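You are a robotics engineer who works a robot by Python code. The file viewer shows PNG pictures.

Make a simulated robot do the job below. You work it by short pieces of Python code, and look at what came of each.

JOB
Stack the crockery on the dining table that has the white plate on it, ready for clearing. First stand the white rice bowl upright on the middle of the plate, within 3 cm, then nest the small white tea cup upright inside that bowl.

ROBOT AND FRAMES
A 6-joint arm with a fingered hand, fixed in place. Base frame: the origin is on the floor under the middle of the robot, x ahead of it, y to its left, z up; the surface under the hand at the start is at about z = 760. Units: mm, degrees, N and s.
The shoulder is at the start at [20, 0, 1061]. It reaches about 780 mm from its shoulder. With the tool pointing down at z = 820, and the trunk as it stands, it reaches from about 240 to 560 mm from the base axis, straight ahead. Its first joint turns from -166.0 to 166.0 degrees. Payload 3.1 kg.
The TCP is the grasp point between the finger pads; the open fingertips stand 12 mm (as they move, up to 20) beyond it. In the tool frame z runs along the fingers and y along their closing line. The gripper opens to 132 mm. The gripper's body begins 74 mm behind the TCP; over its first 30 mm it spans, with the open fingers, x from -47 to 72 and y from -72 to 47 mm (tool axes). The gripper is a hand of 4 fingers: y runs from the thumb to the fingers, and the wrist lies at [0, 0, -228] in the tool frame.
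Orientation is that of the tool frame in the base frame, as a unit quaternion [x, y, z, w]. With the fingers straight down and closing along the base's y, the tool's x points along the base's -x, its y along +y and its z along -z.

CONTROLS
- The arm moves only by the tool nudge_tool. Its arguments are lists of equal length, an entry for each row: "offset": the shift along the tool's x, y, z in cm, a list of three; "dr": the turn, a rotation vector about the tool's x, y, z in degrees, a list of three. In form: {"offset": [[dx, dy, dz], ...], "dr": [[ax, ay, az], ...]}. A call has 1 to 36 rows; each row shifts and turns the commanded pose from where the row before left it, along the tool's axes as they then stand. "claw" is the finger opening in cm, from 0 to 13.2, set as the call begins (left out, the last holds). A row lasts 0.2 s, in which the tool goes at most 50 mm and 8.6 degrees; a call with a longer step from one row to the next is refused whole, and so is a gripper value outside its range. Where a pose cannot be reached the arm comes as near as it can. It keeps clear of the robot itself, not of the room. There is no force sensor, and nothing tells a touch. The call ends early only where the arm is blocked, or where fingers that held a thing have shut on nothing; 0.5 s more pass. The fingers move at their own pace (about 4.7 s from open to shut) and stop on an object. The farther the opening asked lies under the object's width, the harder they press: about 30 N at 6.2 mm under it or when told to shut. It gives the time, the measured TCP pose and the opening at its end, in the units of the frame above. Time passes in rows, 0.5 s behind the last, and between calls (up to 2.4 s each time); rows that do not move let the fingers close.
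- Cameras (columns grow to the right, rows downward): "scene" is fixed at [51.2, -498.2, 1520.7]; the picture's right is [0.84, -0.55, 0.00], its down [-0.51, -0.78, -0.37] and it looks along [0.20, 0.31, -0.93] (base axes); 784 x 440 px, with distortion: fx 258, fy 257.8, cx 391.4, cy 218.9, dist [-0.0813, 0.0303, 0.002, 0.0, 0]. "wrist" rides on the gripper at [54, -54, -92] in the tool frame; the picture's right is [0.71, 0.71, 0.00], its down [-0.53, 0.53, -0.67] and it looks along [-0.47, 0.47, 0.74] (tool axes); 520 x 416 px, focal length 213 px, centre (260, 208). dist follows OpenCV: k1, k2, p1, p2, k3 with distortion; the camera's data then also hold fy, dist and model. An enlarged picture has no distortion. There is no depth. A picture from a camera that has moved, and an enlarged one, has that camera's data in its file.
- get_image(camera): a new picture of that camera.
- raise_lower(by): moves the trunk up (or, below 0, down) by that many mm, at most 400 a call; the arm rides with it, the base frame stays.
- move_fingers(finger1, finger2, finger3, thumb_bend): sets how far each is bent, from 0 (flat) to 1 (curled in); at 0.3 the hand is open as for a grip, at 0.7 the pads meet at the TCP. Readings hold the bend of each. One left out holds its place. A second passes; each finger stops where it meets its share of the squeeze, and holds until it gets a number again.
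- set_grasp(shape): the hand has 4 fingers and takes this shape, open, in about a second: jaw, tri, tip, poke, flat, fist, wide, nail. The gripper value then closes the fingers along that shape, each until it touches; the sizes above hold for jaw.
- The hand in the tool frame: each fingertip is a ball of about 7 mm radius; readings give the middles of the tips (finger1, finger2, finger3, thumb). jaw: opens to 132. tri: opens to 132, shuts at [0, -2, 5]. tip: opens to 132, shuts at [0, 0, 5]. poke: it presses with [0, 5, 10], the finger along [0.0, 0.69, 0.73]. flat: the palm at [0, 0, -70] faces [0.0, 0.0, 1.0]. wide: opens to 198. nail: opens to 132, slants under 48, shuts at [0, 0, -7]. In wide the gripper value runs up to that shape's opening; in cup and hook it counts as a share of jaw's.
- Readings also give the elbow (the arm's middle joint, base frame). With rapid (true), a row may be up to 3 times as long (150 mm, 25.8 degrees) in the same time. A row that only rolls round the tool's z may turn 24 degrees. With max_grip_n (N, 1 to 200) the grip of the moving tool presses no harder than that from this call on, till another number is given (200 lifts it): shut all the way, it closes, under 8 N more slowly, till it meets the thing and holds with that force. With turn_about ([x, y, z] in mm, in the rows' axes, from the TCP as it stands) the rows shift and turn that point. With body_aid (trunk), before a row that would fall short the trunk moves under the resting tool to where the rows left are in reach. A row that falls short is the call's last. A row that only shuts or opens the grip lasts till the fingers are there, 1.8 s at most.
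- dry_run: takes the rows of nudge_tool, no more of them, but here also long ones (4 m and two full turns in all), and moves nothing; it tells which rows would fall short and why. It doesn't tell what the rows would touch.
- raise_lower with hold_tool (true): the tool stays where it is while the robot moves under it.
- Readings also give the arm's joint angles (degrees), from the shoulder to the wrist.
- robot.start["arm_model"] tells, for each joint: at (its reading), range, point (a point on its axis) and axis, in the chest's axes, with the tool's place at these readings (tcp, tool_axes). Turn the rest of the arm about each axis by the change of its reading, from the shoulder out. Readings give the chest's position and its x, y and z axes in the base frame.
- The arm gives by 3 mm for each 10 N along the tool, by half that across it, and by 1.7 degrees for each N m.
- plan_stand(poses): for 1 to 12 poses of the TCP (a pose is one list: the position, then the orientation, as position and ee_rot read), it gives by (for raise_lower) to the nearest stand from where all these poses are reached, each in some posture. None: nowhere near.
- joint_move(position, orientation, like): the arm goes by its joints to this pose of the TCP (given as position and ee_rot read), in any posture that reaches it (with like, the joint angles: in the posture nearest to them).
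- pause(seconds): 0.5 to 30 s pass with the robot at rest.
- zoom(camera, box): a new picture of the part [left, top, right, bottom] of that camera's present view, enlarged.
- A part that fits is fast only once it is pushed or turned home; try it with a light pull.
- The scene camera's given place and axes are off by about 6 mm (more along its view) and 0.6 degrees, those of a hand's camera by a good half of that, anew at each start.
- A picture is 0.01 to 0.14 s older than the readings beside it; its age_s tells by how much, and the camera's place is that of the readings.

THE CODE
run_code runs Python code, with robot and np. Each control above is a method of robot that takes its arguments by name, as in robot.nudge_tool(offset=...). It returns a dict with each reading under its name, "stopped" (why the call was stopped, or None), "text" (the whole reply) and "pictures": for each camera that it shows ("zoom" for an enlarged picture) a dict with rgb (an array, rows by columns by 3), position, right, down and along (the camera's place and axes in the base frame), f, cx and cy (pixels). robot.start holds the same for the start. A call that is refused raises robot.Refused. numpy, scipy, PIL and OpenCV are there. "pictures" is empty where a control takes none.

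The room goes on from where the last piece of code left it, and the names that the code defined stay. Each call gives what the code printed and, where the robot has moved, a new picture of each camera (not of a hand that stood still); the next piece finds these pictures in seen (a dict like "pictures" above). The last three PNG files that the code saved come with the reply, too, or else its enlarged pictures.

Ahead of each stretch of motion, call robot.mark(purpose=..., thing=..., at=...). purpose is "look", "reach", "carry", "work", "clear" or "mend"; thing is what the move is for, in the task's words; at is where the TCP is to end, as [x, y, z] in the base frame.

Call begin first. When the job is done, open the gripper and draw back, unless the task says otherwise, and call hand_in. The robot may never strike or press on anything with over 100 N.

Request:
begin()

```text
The code runs in /workdir/runs/start0.
clock: 0.0
position: [368.7, -71.9, 1104.6]
ee_rot: [0.0, 1.0, 0.0, 0.001]
gripper_width: 131.8
shape: jaw
bend: [0.3, 0.3, 0.3, 0.3]
fingertips: [[71.5, -0.3, 5.2], [-0.3, 72.5, 5.4], [-71.9, -0.6, 4.2], [0.3, -73.1, 5.3]]
joint angles: [11.8, 10.5, 0.0, 84.7, 0.0, 84.8, -101.8]
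elbow: [100.7, -16.9, 1326.1]
trunk travel left (down, up): [-185.0, 201.0]
chest position: [1.6, 1.2, 1060.3]
chest axes: [[1.0, -0.0002, -0.0009], [0.0002, 1.0, -0.0006], [0.0009, 0.0006, 1.0]]
at 0 s; pictures: scene, wrist
```

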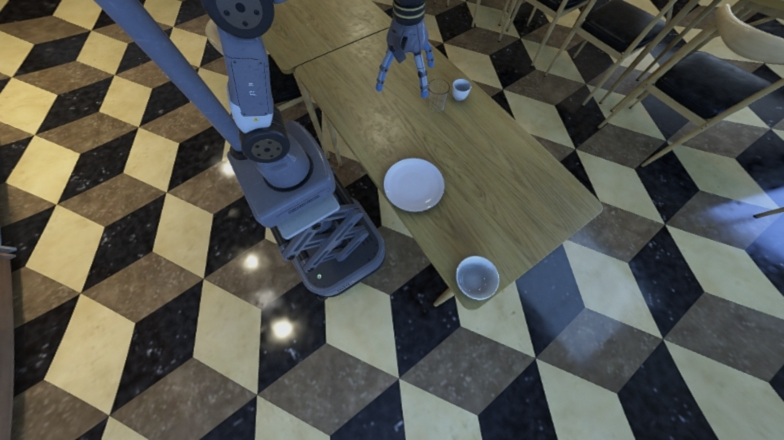

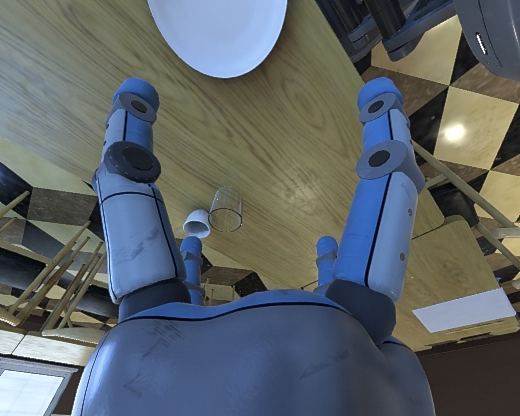

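```python
import cv2, json
from PIL import Image
s=robot.start
for k,v in s.items():
    if k not in('pictures','text'): print(k,v)
for k,p in s['pictures'].items():
    print(k,{a:b for a,b in p.items() if a!='rgb'})
Z={}
for n,b in dict(bowl=[438,238,518,318],plate=[369,140,459,230],cup=[410,60,490,130]).items():
    r=robot.zoom(camera='scene',box=b)
    p=r['pictures']['zoom'];Z[n]=p
    print(n,p['rgb'].shape,{a:b for a,b in p.items() if a!='rgb'})
    Image.fromarray(p['rgb']).save(n+'.png')
```

```text
stopped None
clock 0.0
position [368.7, -71.9, 1104.6]
ee_rot [0.0, 1.0, 0.0, 0.001]
gripper_width 131.8
shape jaw
bend [0.3, 0.3, 0.3, 0.3]
fingertips [[71.5, -0.3, 5.2], [-0.3, 72.5, 5.4], [-71.9, -0.6, 4.2], [0.3, -73.1, 5.3]]
joint angles [11.8, 10.5, 0.0, 84.7, 0.0, 84.8, -101.8]
elbow [100.7, -16.9, 1326.1]
trunk travel left (down, up) [-185.0, 201.0]
chest position [1.6, 1.2, 1060.3]
chest axes [[1.0, -0.0002, -0.0009], [0.0002, 1.0, -0.0006], [0.0009, 0.0006, 1.0]]
arm_model {'at': [11.79, 10.51, 0.0, 84.73, -0.01, 84.76, -101.78], 'range': [[-164.0, 164.0], [-84.0, 118.0], [0.0, 0.0], [2.0, 147.0], [-164.0, 164.0], [-115.0, 115.0], [-172.0, 172.0]], 'point': [[19.2, -0.5, -150.4], [19.1, -0.6, 0.7], [33.7, -3.7, 81.8], [100.2, -17.7, 264.7], [187.5, -35.9, 290.4], [366.7, -73.3, 273.7], [366.8, -73.3, 203.7]], 'axis': [[0.0009, 0.0006, -1.0], [0.2043, 0.9789, 0.0007], [0.0, 0.0, 0.0], [0.2043, 0.9789, 0.0007], [0.9749, -0.2034, -0.0905], [0.2042, 0.9789, 0.0006], [0.0009, 0.0004, -1.0]], 'slides': [False, False, False, False, False, False, False], 'tcp': [366.9, -73.2, 45.9], 'tool_axes': [[-1.0, 0.0002, -0.0009], [0.0002, 1.0, 0.0004], [0.0009, 0.0004, -1.0]]}
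scene {'position': array([  51.2, -498.2, 1520.7]), 'right': array([ 0.836 , -0.5487,  0.    ]), 'down': array([-0.5099, -0.7768, -0.3696]), 'along': array([ 0.2028,  0.309 , -0.9292]), 'f': 258.0, 'cx': 391.4, 'cy': 218.9, 'fy': 257.8, 'dist': array([-0.0813,  0.0303,  0.002 ,  0.    ,  0.    ]), 'model': 'radial', 'age_s': 0.104}
wrist {'position': array([ 316. , -124.7, 1197.6]), 'right': array([-7.068e-01,  7.074e-01,  7.000e-04]), 'down': array([0.5272, 0.5261, 0.6673]), 'along': array([ 0.4717,  0.4721, -0.7448]), 'f': 213.0, 'cx': 260.0, 'cy': 208.0, 'age_s': 0.024}
bowl (443, 784, 3) {'position': array([  51.2, -498.2, 1520.7]), 'right': array([ 0.836 , -0.5487,  0.    ]), 'down': array([-0.5099, -0.7768, -0.3696]), 'along': array([ 0.2028,  0.309 , -0.9292]), 'f': 1386.2, 'cx': -83.1, 'cy': -102.8, 'age_s': 0.104}
plate (443, 784, 3) {'position': array([  51.2, -498.2, 1520.7]), 'right': array([ 0.836 , -0.5487,  0.    ]), 'down': array([-0.5099, -0.7768, -0.3696]), 'along': array([ 0.2028,  0.309 , -0.9292]), 'f': 1252.7, 'cx': 280.2, 'cy': 389.1, 'age_s': 0.104}
cup (443, 784, 3) {'position': array([  51.2, -498.2, 1520.7]), 'right': array([ 0.836 , -0.5487,  0.    ]), 'down': array([-0.5099, -0.7768, -0.3696]), 'along': array([ 0.2028,  0.309 , -0.9292]), 'f': 1510.0, 'cx': 36.9, 'cy': 970.3, 'age_s': 0.104}
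at 0 s; pictures: bowl.png, plate.png, cup.png
```

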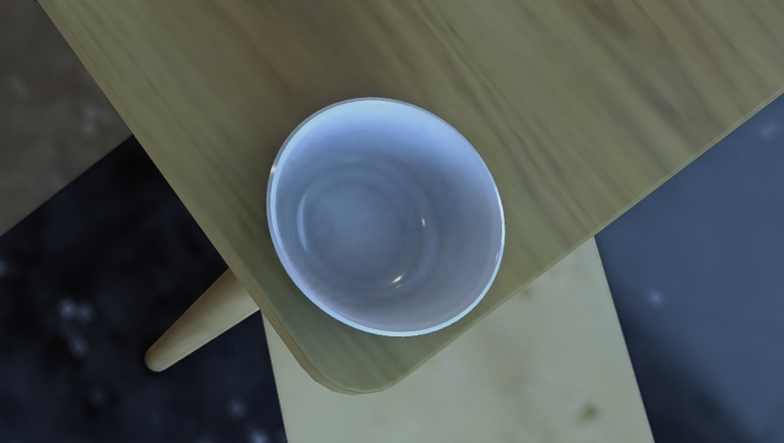

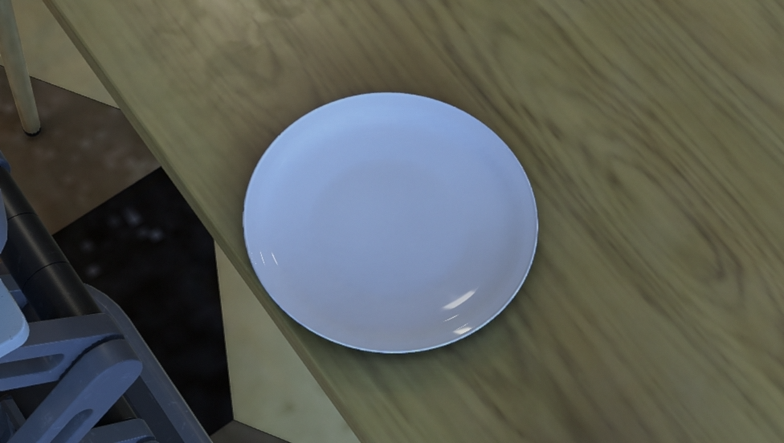

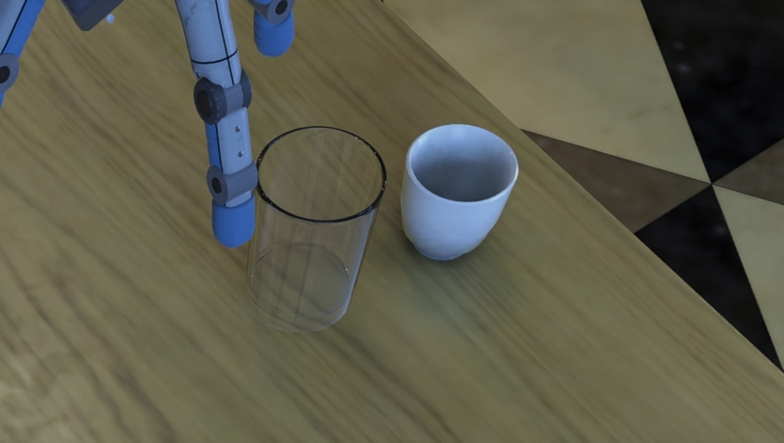

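```python
for n,b in dict(wcup=[170,175,260,247],wplate=[130,0,310,100]).items():
    r=robot.zoom(camera='wrist',box=b)
    p=r['pictures']['zoom'];Z[n]=p
    print(n,p['rgb'].shape,{a:b for a,b in p.items() if a!='rgb'})
    Image.fromarray(p['rgb']).save(n+'.png')
r=robot.zoom(camera='scene',box=[260,0,640,320]);p=r['pictures']['zoom'];Z['table']=p
Image.fromarray(p['rgb']).save('table.png')
print({a:b for a,b in p.items() if a!='rgb'})
```

```text
wcup (416, 520, 3) {'position': array([ 316. , -124.7, 1197.6]), 'right': array([-7.068e-01,  7.074e-01,  7.000e-04]), 'down': array([0.5272, 0.5261, 0.6673]), 'along': array([ 0.4717,  0.4721, -0.7448]), 'f': 1230.4, 'cx': 520.0, 'cy': 190.7, 'age_s': 0.024}
wplate (416, 520, 3) {'position': array([ 316. , -124.7, 1197.6]), 'right': array([-7.068e-01,  7.074e-01,  7.000e-04]), 'down': array([0.5272, 0.5261, 0.6673]), 'along': array([ 0.4717,  0.4721, -0.7448]), 'f': 615.2, 'cx': 375.6, 'cy': 600.9, 'age_s': 0.024}
{'position': array([  51.2, -498.2, 1520.7]), 'right': array([ 0.836 , -0.5487,  0.    ]), 'down': array([-0.5099, -0.7768, -0.3696]), 'along': array([ 0.2028,  0.309 , -0.9292]), 'f': 337.5, 'cx': 311.2, 'cy': 304.5, 'age_s': 0.104}
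at 0 s; pictures: wcup.png, wplate.png, table.png
```

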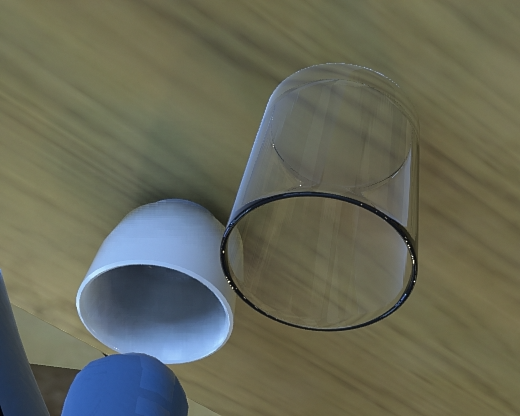

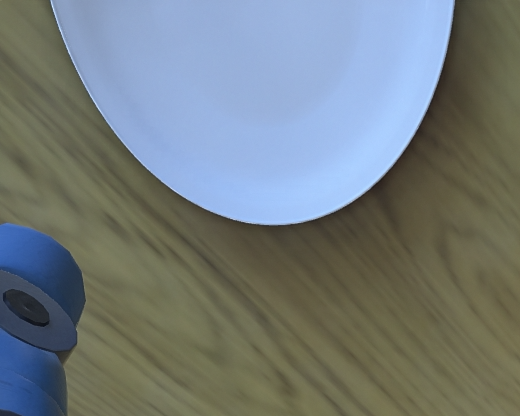

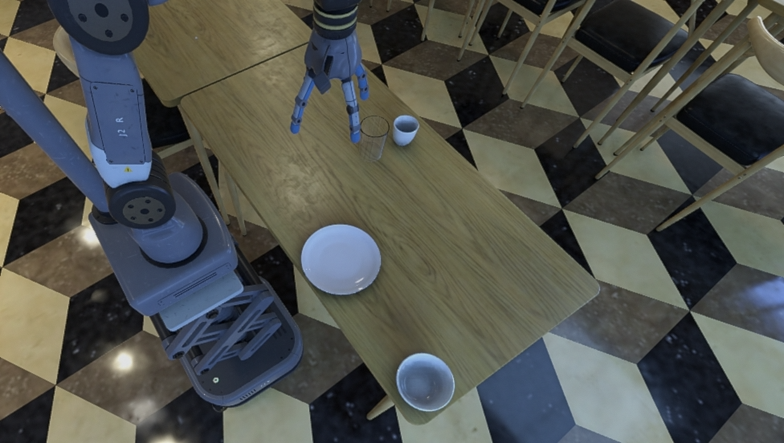

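```python
from scipy.optimize import least_squares
from scipy.spatial.transform import Rotation as Rot
from scipy import ndimage as ndi
def ray(p,uv):
    uv=np.atleast_2d(np.array(uv,float))
    d=p['along'][None]+((uv[:,0]-p['cx'])/p['f'])[:,None]*p['right'][None]+((uv[:,1]-p['cy'])/p['f'])[:,None]*p['down'][None]
    return d
def onz(p,uv,z):
    d=ray(p,uv);t=(z-p['position'][2])/d[:,2]
    return p['position'][None]+d*t[:,None]
def proj(p,X):
    X=np.atleast_2d(X)-p['position']
    w=X@p['along']
    return np.c_[p['cx']+p['f']*(X@p['right'])/w,p['cy']+p['f']*(X@p['down'])/w]
def circ(P):
    A=np.c_[2*P[:,0],2*P[:,1],np.ones(len(P))];b=(P[:,:2]**2).sum(1)
    c=np.linalg.lstsq(A,b,rcond=None)[0];r=np.sqrt(c[2]+c[0]**2+c[1]**2)
    return c[0],c[1],r,np.std(np.hypot(P[:,0]-c[0],P[:,1]-c[1])-r)
def refine(p,pts,w=4,n=90,sign=0,arc=None):
    # fit ellipse to pts and refine to the strongest edge
    e=cv2.fitEllipse(np.array(pts,np.float32));(cx,cy),(a,b),th=e;th=np.radians(th)
    g=ndi.gaussian_filter(p['rgb'].astype(float),(0.8,0.8,0));g=g[...,2]
    out=[]
    for t in np.linspace(0,2*np.pi,n,endpoint=False):
        q=np.array([a/2*np.cos(t),b/2*np.sin(t)]);nn=np.array([np.cos(t)/a,np.sin(t)/b]);nn/=np.linalg.norm(nn)
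        M=np.array([[np.cos(th),-np.sin(th)],[np.sin(th),np.cos(th)]]);q=M@q+[cx,cy];nn=M@nn
        ss=np.arange(-w,w+.01,.25);xy=q[None]+ss[:,None]*nn[None]
        if xy.min()<2 or xy[:,0].max()>g.shape[1]-3 or xy[:,1].max()>g.shape[0]-3: continue
        v=ndi.map_coordinates(g,[xy[:,1],xy[:,0]],order=1);d=np.gradient(v)
        i=np.argmin(d);out.append(xy[i])
    return np.array(out)
E={}
E['bowl']=refine(Z['bowl'],[(267,205),(290,135),(370,97),(455,128),(505,230),(480,300),(400,336),(310,302)])
E['plate']=refine(Z['plate'],[(243,220),(280,135),(388,92),(490,128),(538,220),(500,312),(390,353),(285,312)])
E['cup']=refine(Z['cup'],[(406,160),(420,135),(458,124),(500,138),(518,168),(505,192),(466,203),(425,190)],w=2)
E['wplate']=refine(Z['wplate'],[(51,3),(75,68),(130,153),(200,206),(275,225),(350,204),(410,140),(445,60),(454,5)])
E['wcup']=np.array([(76,303),(90,273),(135,259),(190,271),(225,298),(233,322),(220,348),(180,364),(95,338)])
E['cup']=np.array([(406,160),(420,135),(458,124),(500,138),(518,168),(505,192),(466,204),(425,190)])
E['glass']=np.array([(256,172),(275,139),(320,126),(365,142),(386,178),(370,208),(325,221),(277,207)])
E['wglass']=np.array([(223,250),(245,210),(315,194),(385,218),(415,265),(395,308),(330,329),(255,305)])
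for n in E:
    for z in (760,780,800,820,840,860,880):
        print(n,z,np.round(circ(onz(Z[n],E[n],z)),2))
```

```text
bowl 760 [ 3.2810e+02 -5.3803e+02  6.3950e+01  3.5000e-01]
bowl 780 [ 3.2082e+02 -5.3698e+02  6.2270e+01  3.4000e-01]
bowl 800 [ 3.1354e+02 -5.3593e+02  6.0590e+01  3.3000e-01]
bowl 820 [ 3.0626e+02 -5.3489e+02  5.8910e+01  3.2000e-01]
bowl 840 [ 2.9898e+02 -5.3384e+02  5.7230e+01  3.1000e-01]
bowl 860 [ 2.9170e+02 -5.3279e+02  5.5540e+01  3.1000e-01]
bowl 880 [ 2.8442e+02 -5.3174e+02  5.3860e+01  3.0000e-01]
plate 760 [ 351.03 -179.72  102.14    0.4 ]
plate 780 [ 343.14 -188.09   99.46    0.39]
plate 800 [ 335.26 -196.46   96.77    0.38]
plate 820 [ 327.38 -204.84   94.09    0.37]
plate 840 [ 319.5  -213.21   91.4     0.35]
plate 860 [ 311.61 -221.58   88.72    0.34]
plate 880 [ 303.73 -229.96   86.03    0.33]
cup 760 [7.9003e+02 9.4040e+01 3.7790e+01 3.5000e-01]
cup 780 [7.7061e+02 7.8470e+01 3.6790e+01 3.4000e-01]
cup 800 [7.5118e+02 6.2900e+01 3.5800e+01 3.3000e-01]
cup 820 [7.3176e+02 4.7330e+01 3.4800e+01 3.2000e-01]
cup 840 [7.1233e+02 3.1760e+01 3.3810e+01 3.1000e-01]
cup 860 [6.9291e+02 1.6180e+01 3.2820e+01 3.0000e-01]
cup 880 [6.7348e+02 6.1000e-01 3.1820e+01 2.9000e-01]
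wplate 760 [ 3.4437e+02 -1.8505e+02  1.0293e+02  9.0000e-02]
wplate 780 [ 3.4308e+02 -1.8229e+02  9.8220e+01  8.0000e-02]
wplate 800 [ 3.4178e+02 -1.7953e+02  9.3520e+01  8.0000e-02]
wplate 820 [ 3.4048e+02 -1.7678e+02  8.8820e+01  7.0000e-02]
wplate 840 [ 3.3919e+02 -1.7402e+02  8.4110e+01  7.0000e-02]
wplate 860 [ 3.3789e+02 -1.7126e+02  7.9410e+01  7.0000e-02]
wplate 880 [ 3.3659e+02 -1.6850e+02  7.4700e+01  6.0000e-02]
wcup 760 [7.898e+02 7.843e+01 4.050e+01 2.300e-01]
wcup 780 [7.6814e+02 6.9150e+01 3.8650e+01 2.1000e-01]
wcup 800 [7.4649e+02 5.9860e+01 3.6800e+01 2.0000e-01]
wcup 820 [7.2483e+02 5.0580e+01 3.4940e+01 1.9000e-01]
wcup 840 [7.0318e+02 4.1300e+01 3.3090e+01 1.8000e-01]
wcup 860 [6.8152e+02 3.2010e+01 3.1240e+01 1.7000e-01]
wcup 880 [6.5987e+02 2.2730e+01 2.9390e+01 1.6000e-01]
Traceback (most recent call last):
  File "code3", line 44, in <module>
    print(n,z,np.round(circ(onz(Z[n],E[n],z)),2))
                                ~^^^
KeyError: 'glass'
at 0 s; pictures: none, as the robot has not moved
```

```python
np.set_printoptions(suppress=True,precision=2,linewidth=150)
Z['glass']=Z['cup'];Z['wglass']=Z['wcup']
for n in ('glass','wglass'):
    for z in (840,860,870,880,900):
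        print(n,z,np.round(circ(onz(Z[n],E[n],z)),2))
for z in (745,750,755,760,765):
    print(z,'glass base',np.round(circ(onz(Z['cup'],[(248,290),(258,315),(280,329),(302,332),(330,325),(346,310)],z)),1),np.round(circ(onz(Z['wcup'],[(271,97),(295,72),(335,63),(375,72),(405,95),(418,125)],z)),1))
    print('   cup foot',onz(Z['cup'],[(420,251),(443,261),(465,253)],z).round(1).tolist(),onz(Z['wcup'],[(175,199)],z))
print(onz(Z['table'],[(180,100),(415,425),(600,290),(365,68),(310,45),(300,265)],758))
print(onz(Z['bowl'],[(40,0),(260,305),(350,392),(595,236),(783,92)],758))
r=robot.zoom(camera='scene',box=[420,70,480,115]);p=r['pictures']['zoom'];Z['cup2']=p
Image.fromarray(p['rgb']).resize((1568,886),Image.LANCZOS).save('cup2.png')
r=robot.zoom(camera='scene',box=[360,0,460,110]);p=r['pictures']['zoom'];Z['hand']=p
Image.fromarray(p['rgb']).resize((1568,886),Image.LANCZOS).save('hand.png')
```

```text
glass 840 [634.63  72.81  39.72   0.33]
glass 860 [617.49  56.03  38.56   0.32]
glass 870 [608.92  47.64  37.97   0.32]
glass 880 [600.35  39.25  37.39   0.31]
glass 900 [583.2   22.48  36.22   0.3 ]
wglass 840 [629.77  72.23  39.39   0.41]
wglass 860 [612.23  61.21  37.19   0.39]
wglass 870 [603.45  55.71  36.09   0.38]
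wglass 880 [594.68  50.2   34.99   0.37]
wglass 900 [577.13  39.19  32.78   0.34]
745 glass base [636.7  73.1  34.    0.2] [632.2  73.3  35.5   0.2]
   cup foot [[728.7, 57.8, 745.0], [736.1, 42.1, 745.0], [753.2, 39.5, 745.0]] [[727.62  44.79 745.  ]]
750 glass base [632.9  69.4  33.8   0.2] [628.7  71.1  35.1   0.2]
   cup foot [[724.3, 54.2, 750.0], [731.7, 38.7, 750.0], [748.7, 36.1, 750.0]] [[723.07  42.91 750.  ]]
755 glass base [629.1  65.8  33.6   0.2] [625.2  68.9  34.7   0.2]
   cup foot [[720.0, 50.6, 755.0], [727.3, 35.2, 755.0], [744.2, 32.6, 755.0]] [[718.52  41.04 755.  ]]
760 glass base [625.4  62.1  33.4   0.2] [621.7  66.7  34.3   0.2]
   cup foot [[715.6, 47.0, 760.0], [722.9, 31.7, 760.0], [739.6, 29.1, 760.0]] [[713.97  39.17 760.  ]]
765 glass base [621.6  58.4  33.1   0.2] [618.2  64.5  33.9   0.2]
   cup foot [[711.2, 43.5, 765.0], [718.5, 28.2, 765.0], [735.1, 25.7, 765.0]] [[709.43  37.3  765.  ]]
[[ 253.19  575.67  758.  ]
 [ 250.91 -596.74  758.  ]
 [ 836.24 -604.38  758.  ]
 [ 840.26  373.36  758.  ]
 [ 751.07  575.73  758.  ]
 [ 253.28 -138.24  758.  ]]
[[ 241.93 -336.62  758.  ]
 [ 242.05 -538.86  758.  ]
 [ 253.88 -598.62  758.  ]
 [ 415.62 -609.87  758.  ]
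 [ 559.19 -609.36  758.  ]]
at 0 s; pictures: cup2.png, hand.png
```

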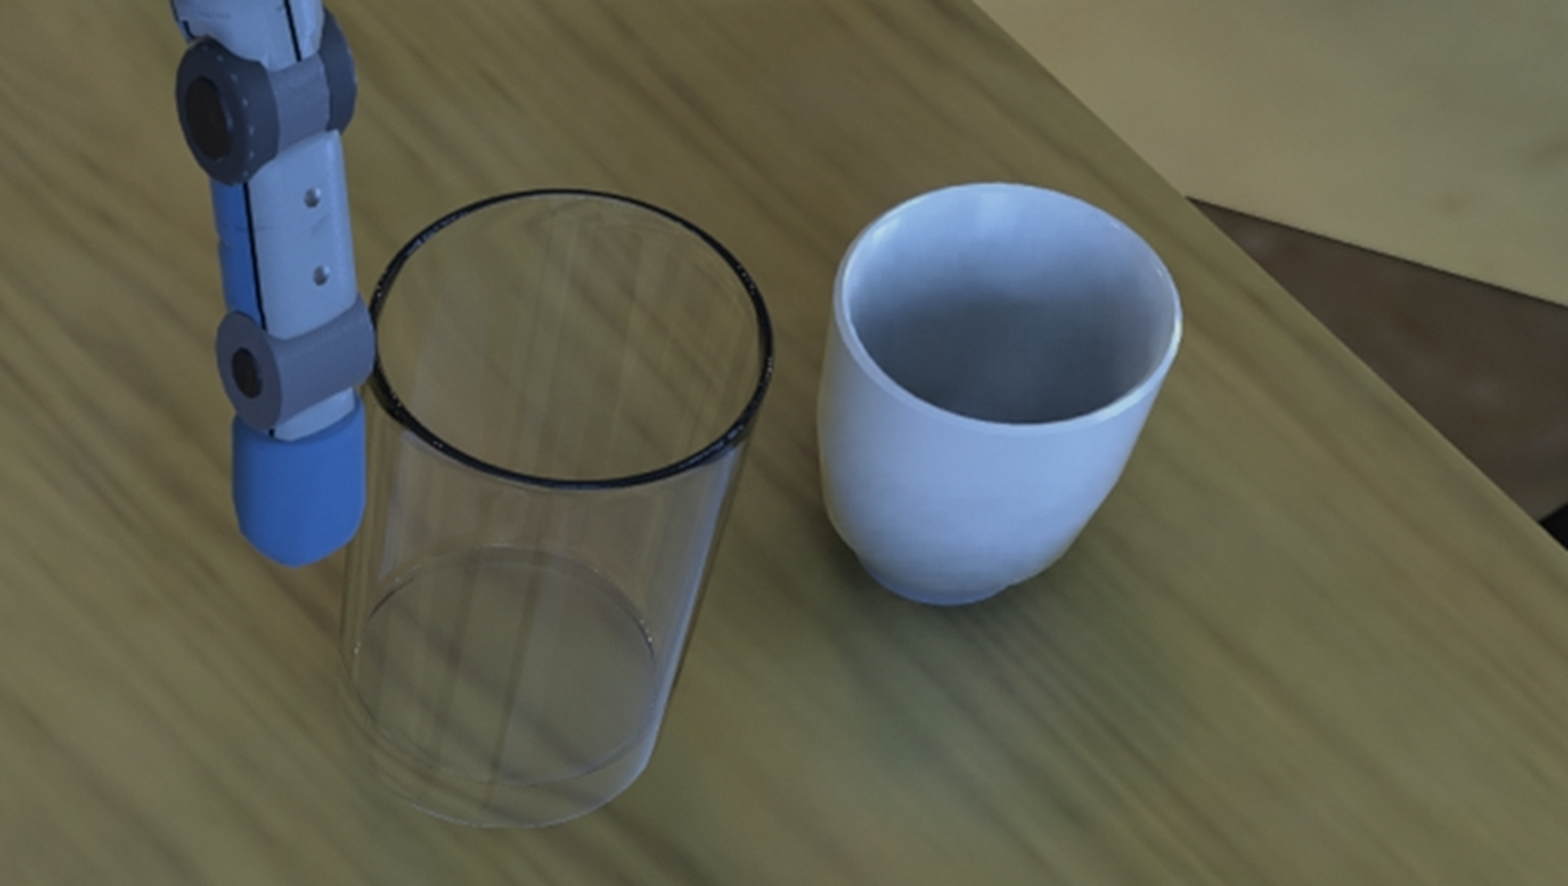

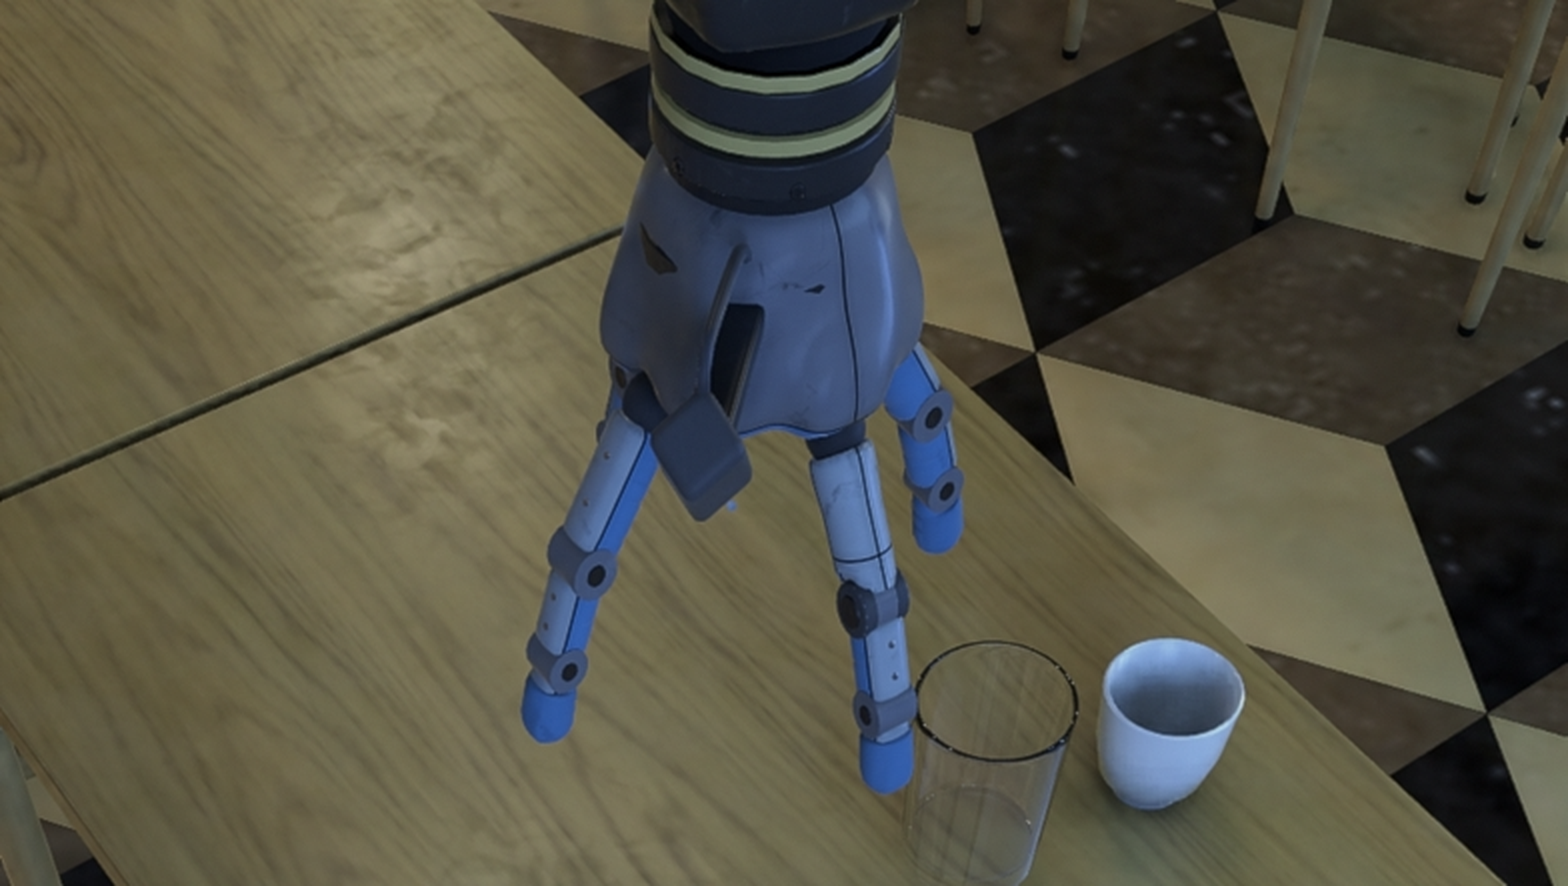

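```python
R0=Rot.from_quat(s['ee_rot']).as_matrix();P0=np.array(s['position'])
def onplane(p,uv,n,x0):
    d=ray(p,uv);t=((x0-p['position'])@n)/(d@n)
    return p['position'][None]+d*t[:,None]
h=Z['hand']
f1=onplane(h,np.array([(645,400),(582,562),(555,663),(548,718)])/2,R0[:,1],P0)
th=onplane(h,np.array([(835,440),(872,603),(883,708),(886,768)])/2,R0[:,0],P0)
f3=onplane(h,np.array([(918,405),(933,487),(937,530)])/2,R0[:,1],P0)
print((f1-P0)@R0);print((th-P0)@R0);print((f3-P0)@R0)
print(2*proj(h,P0+np.array(s['fingertips'])@R0.T))
w=s['pictures']['wrist']
print(proj(w,P0+np.array(s['fingertips'])@R0.T))
r=robot.zoom(camera='wrist',box=[60,50,460,370]);p=r['pictures']['zoom'];Z['wf']=p
Image.fromarray(p['rgb']).resize((1300,1040),Image.LANCZOS).save('wf.png')
print({a:b for a,b in p.items() if a!='rgb'})
r=robot.zoom(camera='scene',box=[448,253,508,303]);p=r['pictures']['zoom'];Z['bowl2']=p
Image.fromarray(p['rgb']).resize((1568,886),Image.LANCZOS).save('bowl2.png')
```

```text
[[ 35.75  -0.   -73.55]
 [ 57.1   -0.   -35.79]
 [ 67.58  -0.    -7.92]
 [ 71.    -0.     9.6 ]]
[[ -0.   -37.76 -70.91]
 [ -0.   -60.82 -38.23]
 [ -0.   -71.35 -11.61]
 [  0.   -76.33   5.69]]
[[-61.03   0.   -36.24]
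 [-71.75  -0.    -6.81]
 [-76.17  -0.     9.21]]
[[546.49 706.89]
 [614.54 477.95]
 [929.59 521.4 ]
 [878.97 760.53]]
[[380.27  93.56]
 [329.13 246.16]
 [189.94 246.84]
 [135.91  90.73]]
{'position': array([ 316. , -124.7, 1197.6]), 'right': array([-0.71,  0.71,  0.  ]), 'down': array([0.53, 0.53, 0.67]), 'along': array([ 0.47,  0.47, -0.74]), 'f': 276.8, 'cx': 260.0, 'cy': 205.4, 'age_s': 0.024}
at 0 s; pictures: wf.png, bowl2.png
```

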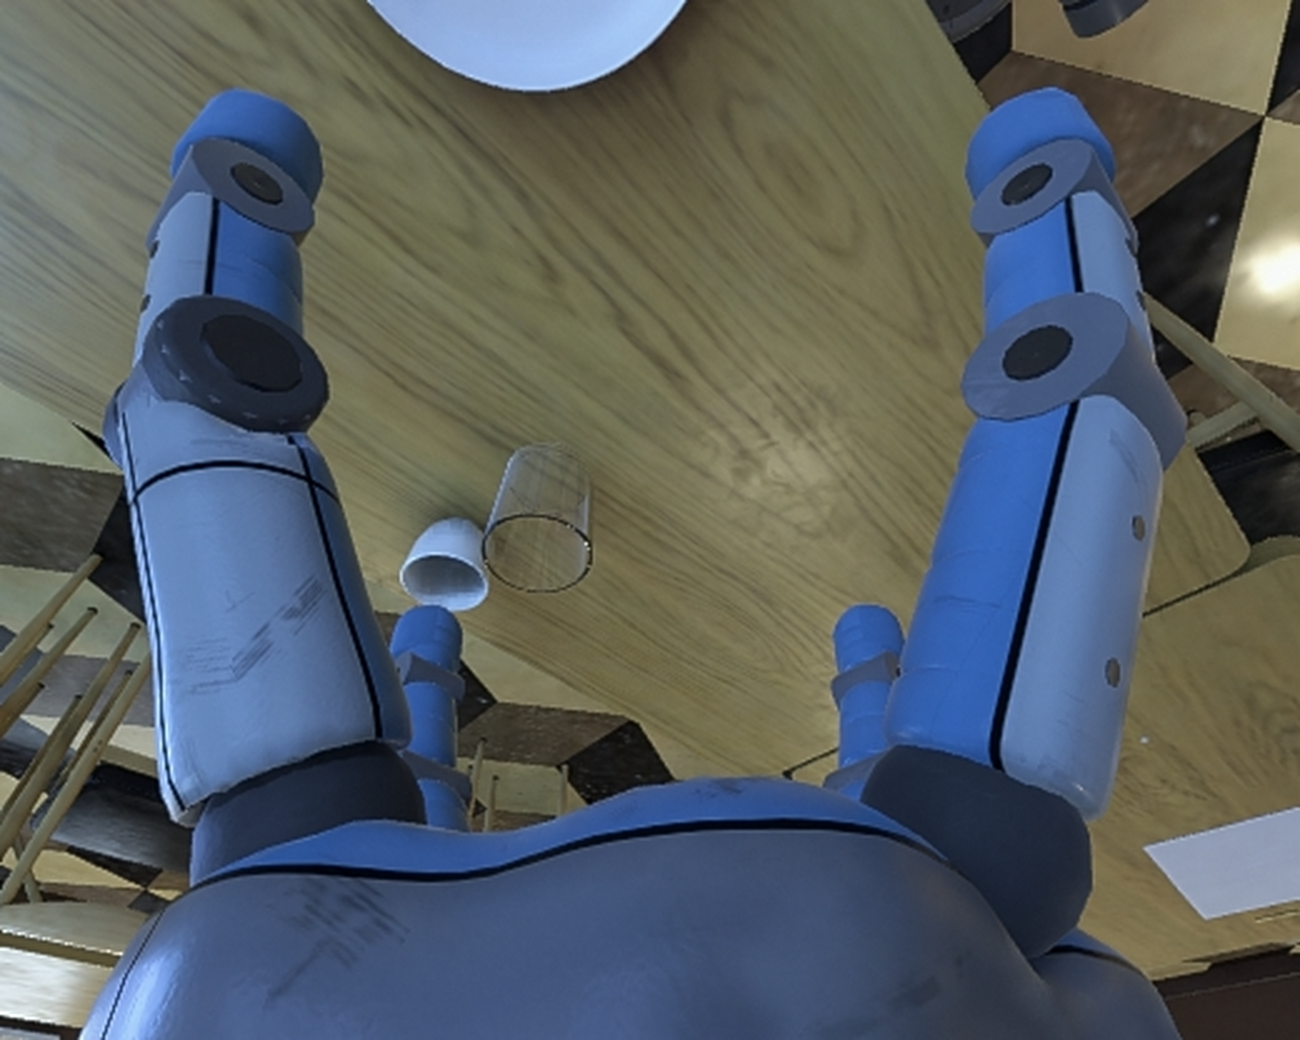

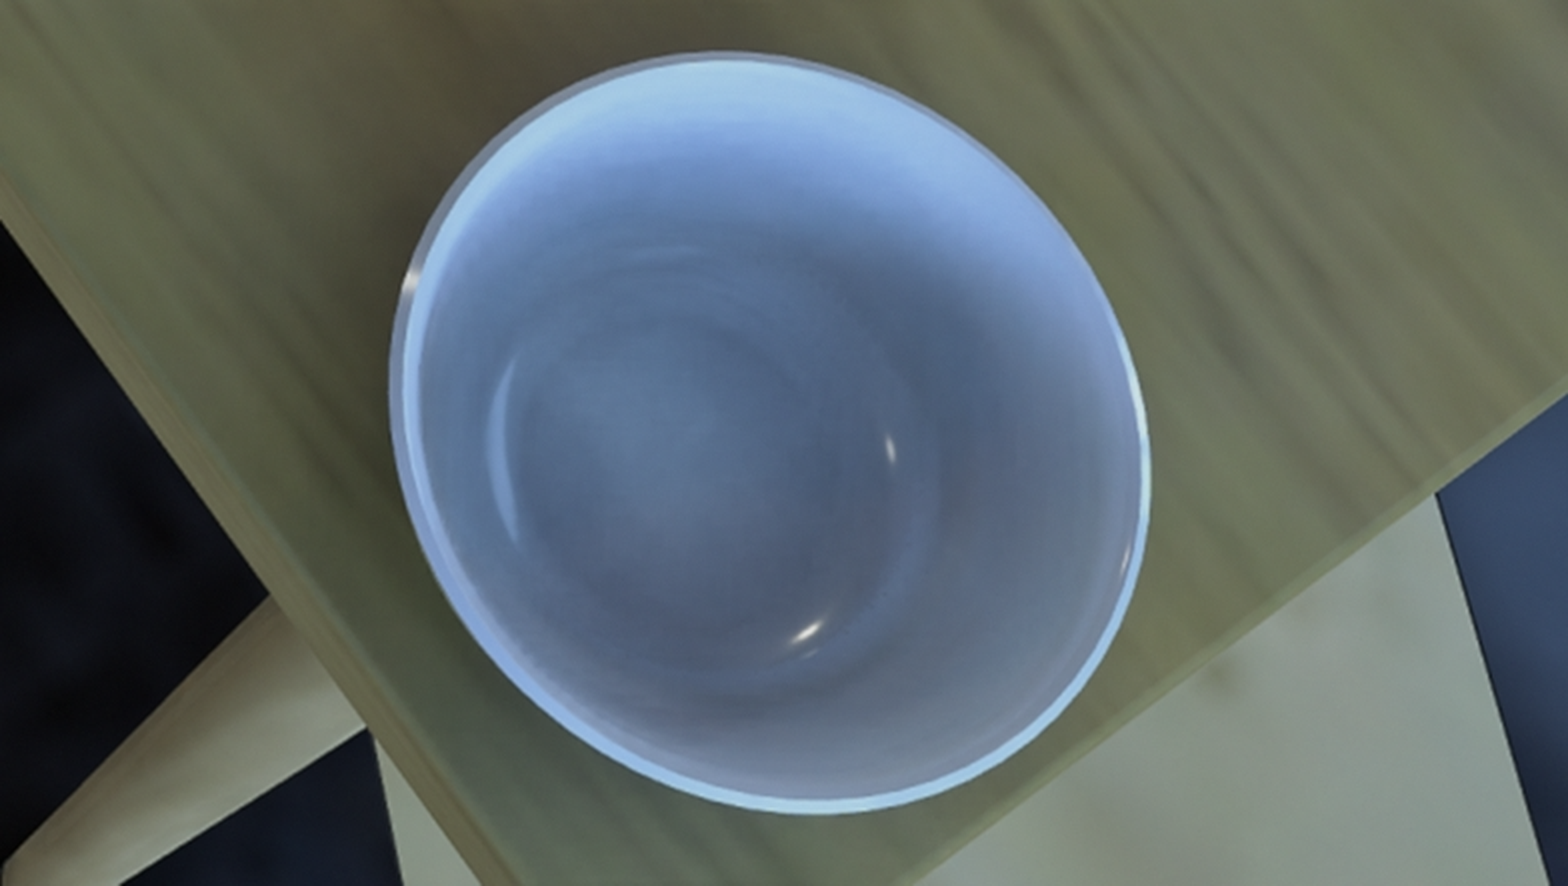

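```python
am=s['arm_model'];AT=np.array(am['at']);PT=np.array(am['point']);AX=np.array(am['axis']);RG=np.array(am['range'])
IDX=[0,1,3,4,5,6]
st=dict(s)
def fk(q,chest=None):
    chest=np.array(st['chest position']) if chest is None else chest
    C=np.array(st['chest axes']).T
    R=np.eye(3);t=np.zeros(3);pts=[]
    for i in range(7):
        pts.append(R@PT[i]+t)
        if i==2: continue
        Ri=Rot.from_rotvec(AX[i]/np.linalg.norm(AX[i])*np.radians(q[i]-AT[i])).as_matrix()
        t=t+R@(PT[i]-Ri@PT[i]);R=R@Ri
    return chest+C@(R@np.array(am['tcp'])+t),C@R@np.array(am['tool_axes']).T,chest+np.array(pts)@C.T
def ik(P,R,q0,chest=None):
    def f(x):
        q=np.zeros(7);q[IDX]=x;p,r,_=fk(q,chest)
        return np.r_[p-P,200*Rot.from_matrix(r@R.T).as_rotvec()]
    lo=RG[IDX,0].copy();hi=RG[IDX,1];lo[2]=14.5
    o=least_squares(f,np.clip(np.array(q0)[IDX],lo+.01,hi-.01),bounds=(lo,hi))
    q=np.zeros(7);q[IDX]=o.x;return q,np.linalg.norm(o.fun)
RD=np.diag([-1.,1,-1])
def ori(az,tilt,roll):
    # tool z leans by tilt toward heading az; roll 0: finger1 on the near side; roll is about +Z (ccw from above)
    return (Rot.from_euler('z',az,degrees=True)*Rot.from_euler('y',-tilt,degrees=True)*Rot.from_euler('z',roll,degrees=True)).as_matrix()@RD
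def rows(P,R,poses):
    off=[];dr=[]
    for p,r in poses:
        off.append((R.T@(p-P)/10).tolist());dr.append(Rot.from_matrix(R.T@r).as_rotvec(degrees=True).tolist());P,R=p,r
    return dict(offset=off,dr=dr)
from scipy.interpolate import CubicSpline,PchipInterpolator
from scipy.spatial.transform import RotationSpline,Slerp
def path(way,vmax=40,wmax=7,nmin=3):
    Ps=np.array([w[0] for w in way],float);Rs=Rot.from_matrix([w[1] for w in way])
    d=np.maximum(np.linalg.norm(np.diff(Ps,axis=0),axis=1)/vmax,np.degrees((Rs[:-1].inv()*Rs[1:]).magnitude())/wmax)
    u=np.r_[0,np.cumsum(d)]
    cs=PchipInterpolator(u,Ps);rs=RotationSpline(u,Rs) if False else None
    rv=PchipInterpolator(u,(Rs*Rs[0].inv()).as_rotvec());rs=lambda x:Rot.from_rotvec(rv(x))*Rs[0]
    uu=np.linspace(0,u[-1],600);pp=cs(uu);rr=rs(uu)
    L=np.r_[0,np.cumsum(np.maximum(np.linalg.norm(np.diff(pp,axis=0),axis=1)/vmax,np.degrees((rr[:-1].inv()*rr[1:]).magnitude())/wmax))]
    n=nmin
    while True:
        k=np.arange(n)+.5;ramp=min(4,n/2);v=np.sin(np.minimum(1,np.minimum(k,n-k)/ramp)*np.pi/2)**1.5
        if v.sum()>=L[-1]:break
        n+=1
    x=np.interp(np.cumsum(v)/v.sum()*L[-1],L,uu)
    return [(cs(a),rs(a).as_matrix()) for a in x]
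CP,CR=P0.copy(),R0.copy()
def show(r):
    global st
    st=r
    for k in ('stopped','clock','position','ee_rot','gripper_width','shape','bend','fingertips','joint angles','chest position'): print(k,r.get(k))
def go(poses,**kw):
    global CP,CR
    r=robot.nudge_tool(**rows(CP,CR,poses),**kw);CP,CR=poses[-1][0].copy(),poses[-1][1].copy();show(r)
    print('err',np.array(r['position'])-CP,(Rot.from_quat(r['ee_rot'])*Rot.from_matrix(CR).inv()).as_rotvec(degrees=True))
    return r
for tilt in (14,15,16,17,18,20):
    R=ori(-62,tilt,45);P=np.array([306,-535,820.])+R[:,2]*14
    q,e=ik(P,R,AT);print(tilt,q,round(e,2))
    print(robot.dry_run(**rows(CP,CR,[(P-R[:,2]*80,R),(P,R)]))['text'])
```

```text
14 [  61.94   86.4     0.     14.5    -0.01   64.1  -134.95] 4.78
would fall short: row 2 (row 2: the arm is stretched; short by 20.0 mm and 0.0 degrees; no clear posture reaches the last pose from here; it does with the tool turned by [-13.0, -7.0, 0.0] degrees about the base axes; with body_aid the robot looks for a place from which the rows are in reach)
fingertips at the last pose, as now bent (base frame): [[239.0, -520.0, 791.0], [328.0, -472.0, 790.0], [375.0, -560.0, 815.0], [285.0, -608.0, 815.0]]
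15 [  61.94   86.46    0.     14.5    -0.01   63.55 -134.95] 2.38
would fall short: row 2 (row 2: the arm is stretched; short by 7.0 mm and 0.0 degrees; no clear posture reaches the last pose from here; it does with the tool turned by [-13.0, -7.0, 0.0] degrees about the base axes; with body_aid the robot looks for a place from which the rows are in reach)
fingertips at the last pose, as now bent (base frame): [[239.0, -521.0, 790.0], [329.0, -473.0, 790.0], [375.0, -560.0, 816.0], [285.0, -608.0, 816.0]]
16 [  61.94   86.13    0.     15.28   -0.02   62.59 -134.95] 0.0
every row is in reach
fingertips at the last pose, as now bent (base frame): [[239.0, -521.0, 789.0], [329.0, -473.0, 789.0], [375.0, -560.0, 817.0], [285.0, -608.0, 817.0]]
17 [  61.94   80.42    0.     27.06   -0.02   55.52 -134.95] 0.0
every row is in reach
fingertips at the last pose, as now bent (base frame): [[239.0, -522.0, 788.0], [329.0, -474.0, 788.0], [375.0, -560.0, 818.0], [285.0, -608.0, 818.0]]
18 [  61.94   77.93    0.     32.38   -0.02   51.7  -134.95] 0.0
every row is in reach
fingertips at the last pose, as now bent (base frame): [[240.0, -522.0, 788.0], [329.0, -474.0, 787.0], [375.0, -560.0, 819.0], [285.0, -609.0, 819.0]]
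20 [  61.94   74.53    0.     39.86   -0.03   45.61 -134.94] 0.0
every row is in reach
fingertips at the last pose, as now bent (base frame): [[240.0, -523.0, 786.0], [330.0, -475.0, 786.0], [375.0, -560.0, 821.0], [285.0, -609.0, 821.0]]
at 0 s; pictures: scene, wrist
```

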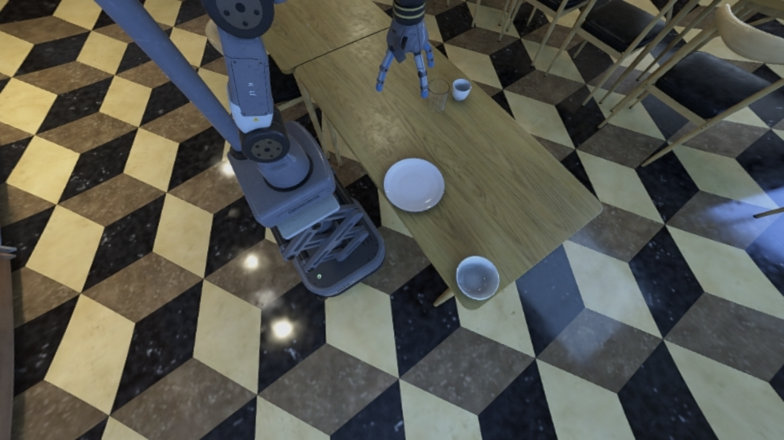

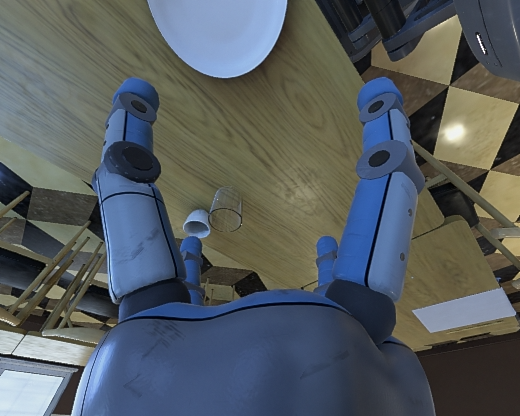

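```python
Rb=ori(-62,17,-45);Bc=np.array([306,-535,820.])
pre=Bc-Rb[:,2]*75
ps=path([(CP,CR),(np.array([335,-330,1040.]),ori(-45,11,-30)),(pre,Rb)],vmax=45,wmax=8)
print(len(ps),robot.dry_run(**rows(CP,CR,ps))['text'])
robot.mark(purpose='reach',thing='white rice bowl',at=(Bc+Rb[:,2]*14).round().tolist())
show(robot.set_grasp(shape='wide'))
r=go(ps,claw=15.8)
```

```text
19 every row is in reach
fingertips at the last pose, as now bent (base frame): [[317.0, -451.0, 873.0], [363.0, -537.0, 903.0], [273.0, -584.0, 903.0], [226.0, -498.0, 873.0]]
stopped None
clock 0.9
position [368.8, -71.7, 1104.6]
ee_rot [0.0, 1.0, -0.001, 0.0]
gripper_width 189.6
shape wide
bend [0.0, 0.0, 0.0, 0.02]
fingertips [[104.2, 0.5, -17.1], [0.2, 103.7, -17.2], [-103.7, -0.1, -17.3], [0.8, -101.0, -14.5]]
joint angles [11.7, 10.5, 0.0, 84.7, -0.1, 84.8, -101.7]
chest position [1.6, 1.2, 1060.3]
stopped None
clock 5.9
position [294.7, -516.4, 893.2]
ee_rot [0.795, 0.588, -0.023, 0.145]
gripper_width 159.1
shape wide
bend [0.18, 0.18, 0.18, 0.09]
fingertips [[86.4, 0.3, -3.3], [-0.3, 86.5, -2.8], [-86.0, -0.4, -3.1], [-0.6, -84.7, -3.0]]
joint angles [62.1, 58.8, 0.0, 51.4, 0.1, 52.9, -45.2]
chest position [0.8, -0.1, 1060.6]
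err [-1.01 -0.76  1.48] [ 0.03  0.18 -0.05]
at 6 s; pictures: scene, wrist
```

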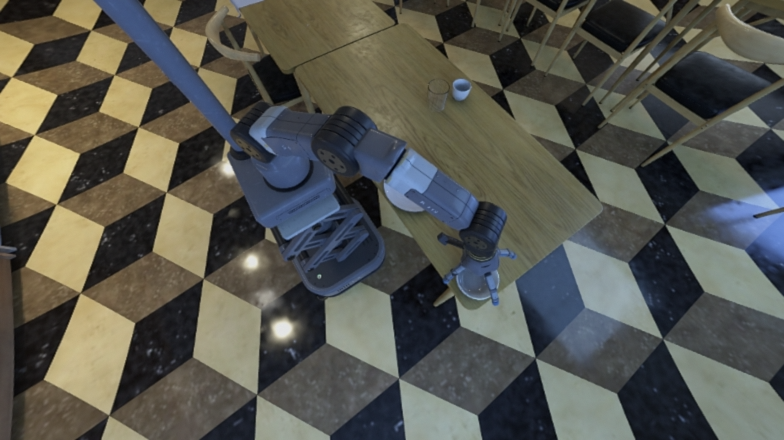

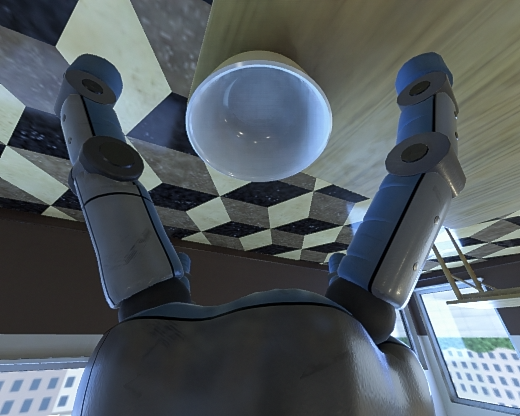

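```python
def zoom(cam,box,n,sc=2):
    p=robot.zoom(camera=cam,box=box)['pictures']['zoom'];Z[n]=p
    h,w=p['rgb'].shape[:2]
    Image.fromarray(p['rgb']).resize((w*sc,h*sc),Image.LANCZOS).save(n+'.png');return p
p=zoom('wrist',[160,35,360,195],'wb')
print({a:b for a,b in p.items() if a!='rgb'})
p=zoom('scene',[420,215,540,325],'sb')
```

```text
{'position': array([ 248.4, -429.5,  959.2]), 'right': array([0.88, 0.47, 0.  ]), 'down': array([ 0.24, -0.46,  0.86]), 'along': array([ 0.4 , -0.76, -0.52]), 'f': 553.7, 'cx': 260.0, 'cy': 449.8, 'age_s': 0.033}
at 6 s; pictures: wb.png, sb.png
```

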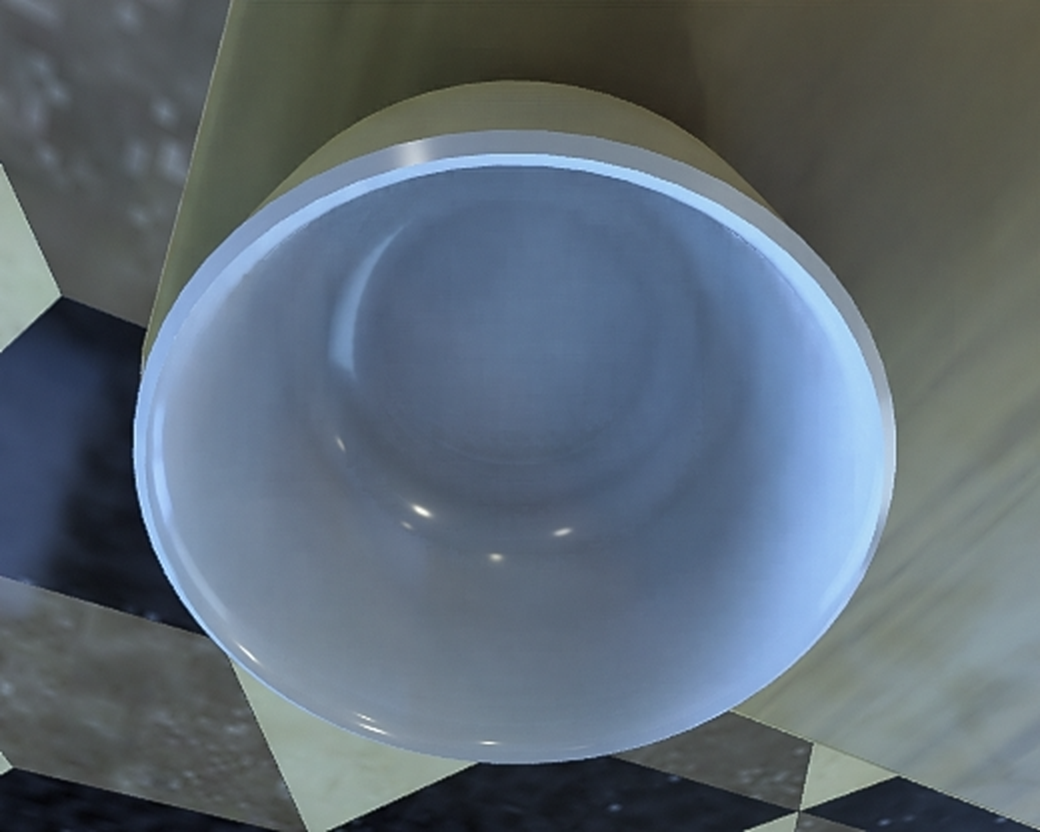

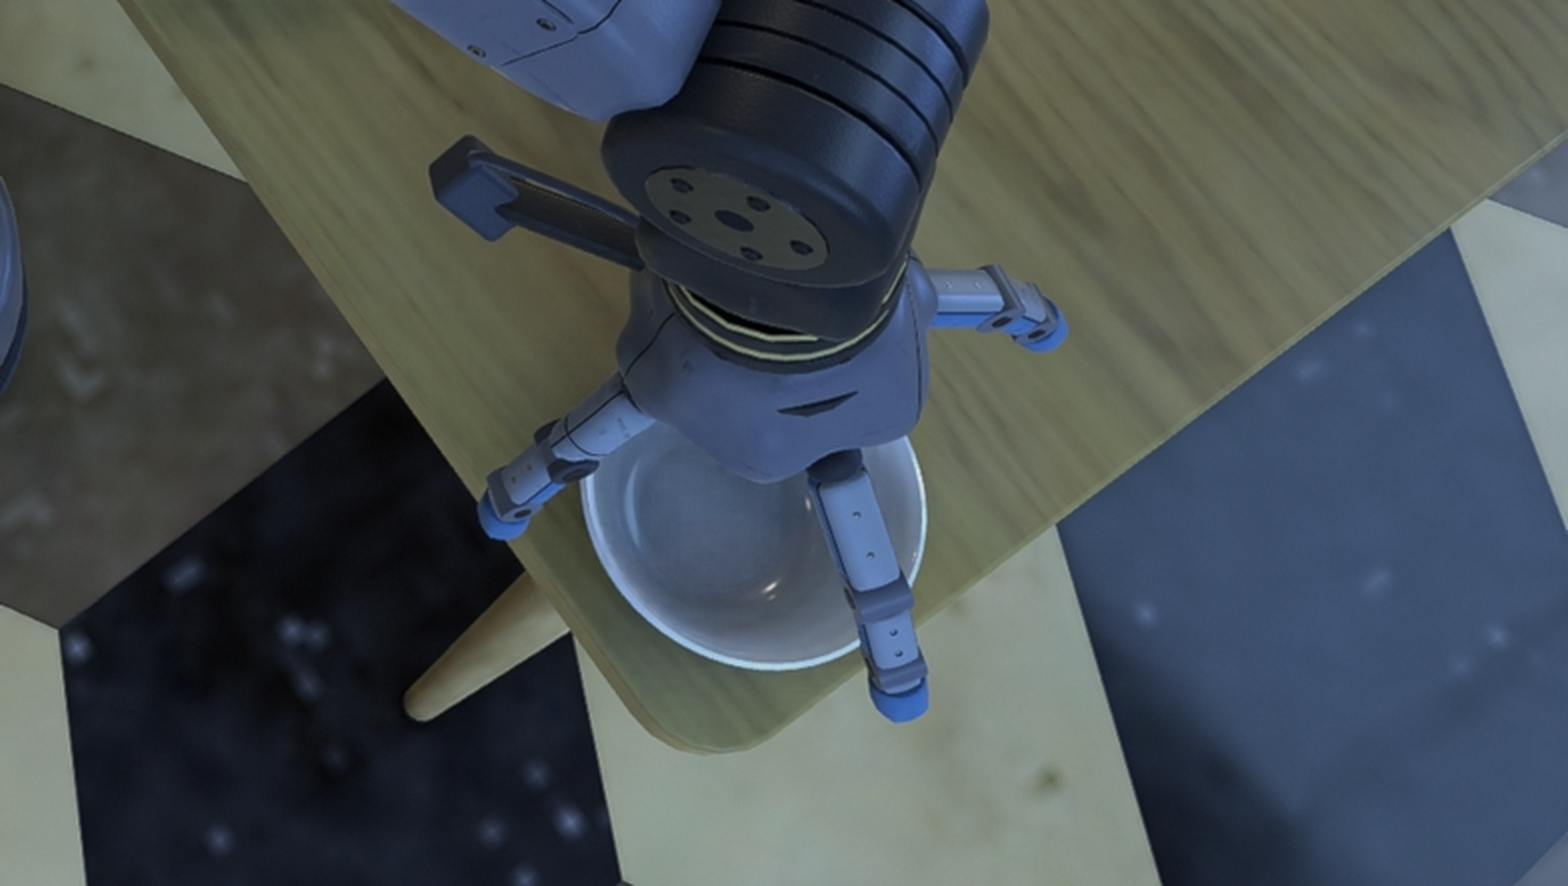

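```python
E['wb']=np.array([(134,450),(150,355),(200,265),(300,184),(410,141),(515,129),(620,141),(730,186),(820,260),(875,350),(896,450),(870,560),(810,648),(730,710),(610,755),(520,764),(420,754),(310,714),(215,645),(155,550)])/2
for z in (810,815,820,825,830,835): print(z,np.array(circ(onz(Z['wb'],E['wb'],z))),np.array(circ(onz(Z['bowl'],E['bowl'],z))))
for z in (745,750,755,760,765):
    print(z,onz(Z['wb'],np.array([(231,2),(150,330),(735,711),(1030,828)])/2,z)[:,:2].round(1).tolist(),onz(Z['bowl'],[(595,236),(783,92),(40,0),(228,262)],z)[:,:2].round(1).tolist())
def tips(r=None):
    r=r or st
    return np.array(r['position'])+np.array(r['fingertips'])@Rot.from_quat(r['ee_rot']).as_matrix().T
print(2*proj(Z['sb'],tips()));print(proj(seen['wrist'],tips()))
```

```text
810 [ 308.1  -543.46   61.87    0.16] [ 309.9  -535.41   59.75    0.33]
815 [ 306.1  -539.64   59.79    0.15] [ 308.08 -535.15   59.33    0.33]
820 [ 304.1  -535.82   57.72    0.15] [ 306.26 -534.89   58.91    0.32]
825 [ 302.1  -532.     55.65    0.14] [ 304.44 -534.62   58.49    0.32]
830 [ 300.1  -528.18   53.57    0.14] [ 302.62 -534.36   58.07    0.32]
835 [ 298.09 -524.36   51.5     0.13] [ 300.8  -534.1    57.65    0.32]
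745 [[244.1, -519.5], [244.6, -581.3], [420.7, -619.3], [545.7, -620.6]] [[421.8, -611.8], [567.8, -611.3], [245.2, -333.9], [244.8, -512.2]]
750 [[244.2, -517.4], [244.7, -577.7], [416.7, -614.9], [538.7, -616.1]] [[419.4, -611.0], [564.5, -610.5], [243.9, -334.9], [243.6, -512.1]]
755 [[244.3, -515.3], [244.8, -574.2], [412.6, -610.5], [531.8, -611.6]] [[417.0, -610.3], [561.2, -609.8], [242.7, -336.0], [242.3, -512.1]]
760 [[244.4, -513.2], [244.8, -570.7], [408.6, -606.0], [524.9, -607.2]] [[414.7, -609.6], [557.9, -609.1], [241.4, -337.0], [241.1, -512.0]]
765 [[244.5, -511.1], [244.9, -567.1], [404.6, -601.6], [517.9, -602.7]] [[412.3, -608.8], [554.5, -608.3], [240.2, -338.1], [239.8, -511.9]]
[[ 646.18  185.58]
 [1029.99  327.98]
 [ 888.47  692.63]
 [ 499.93  512.77]]
[[433.41  70.06]
 [342.41 264.37]
 [176.82 264.5 ]
 [ 91.55  74.64]]
at 6 s; pictures: none, as the robot has not moved
```

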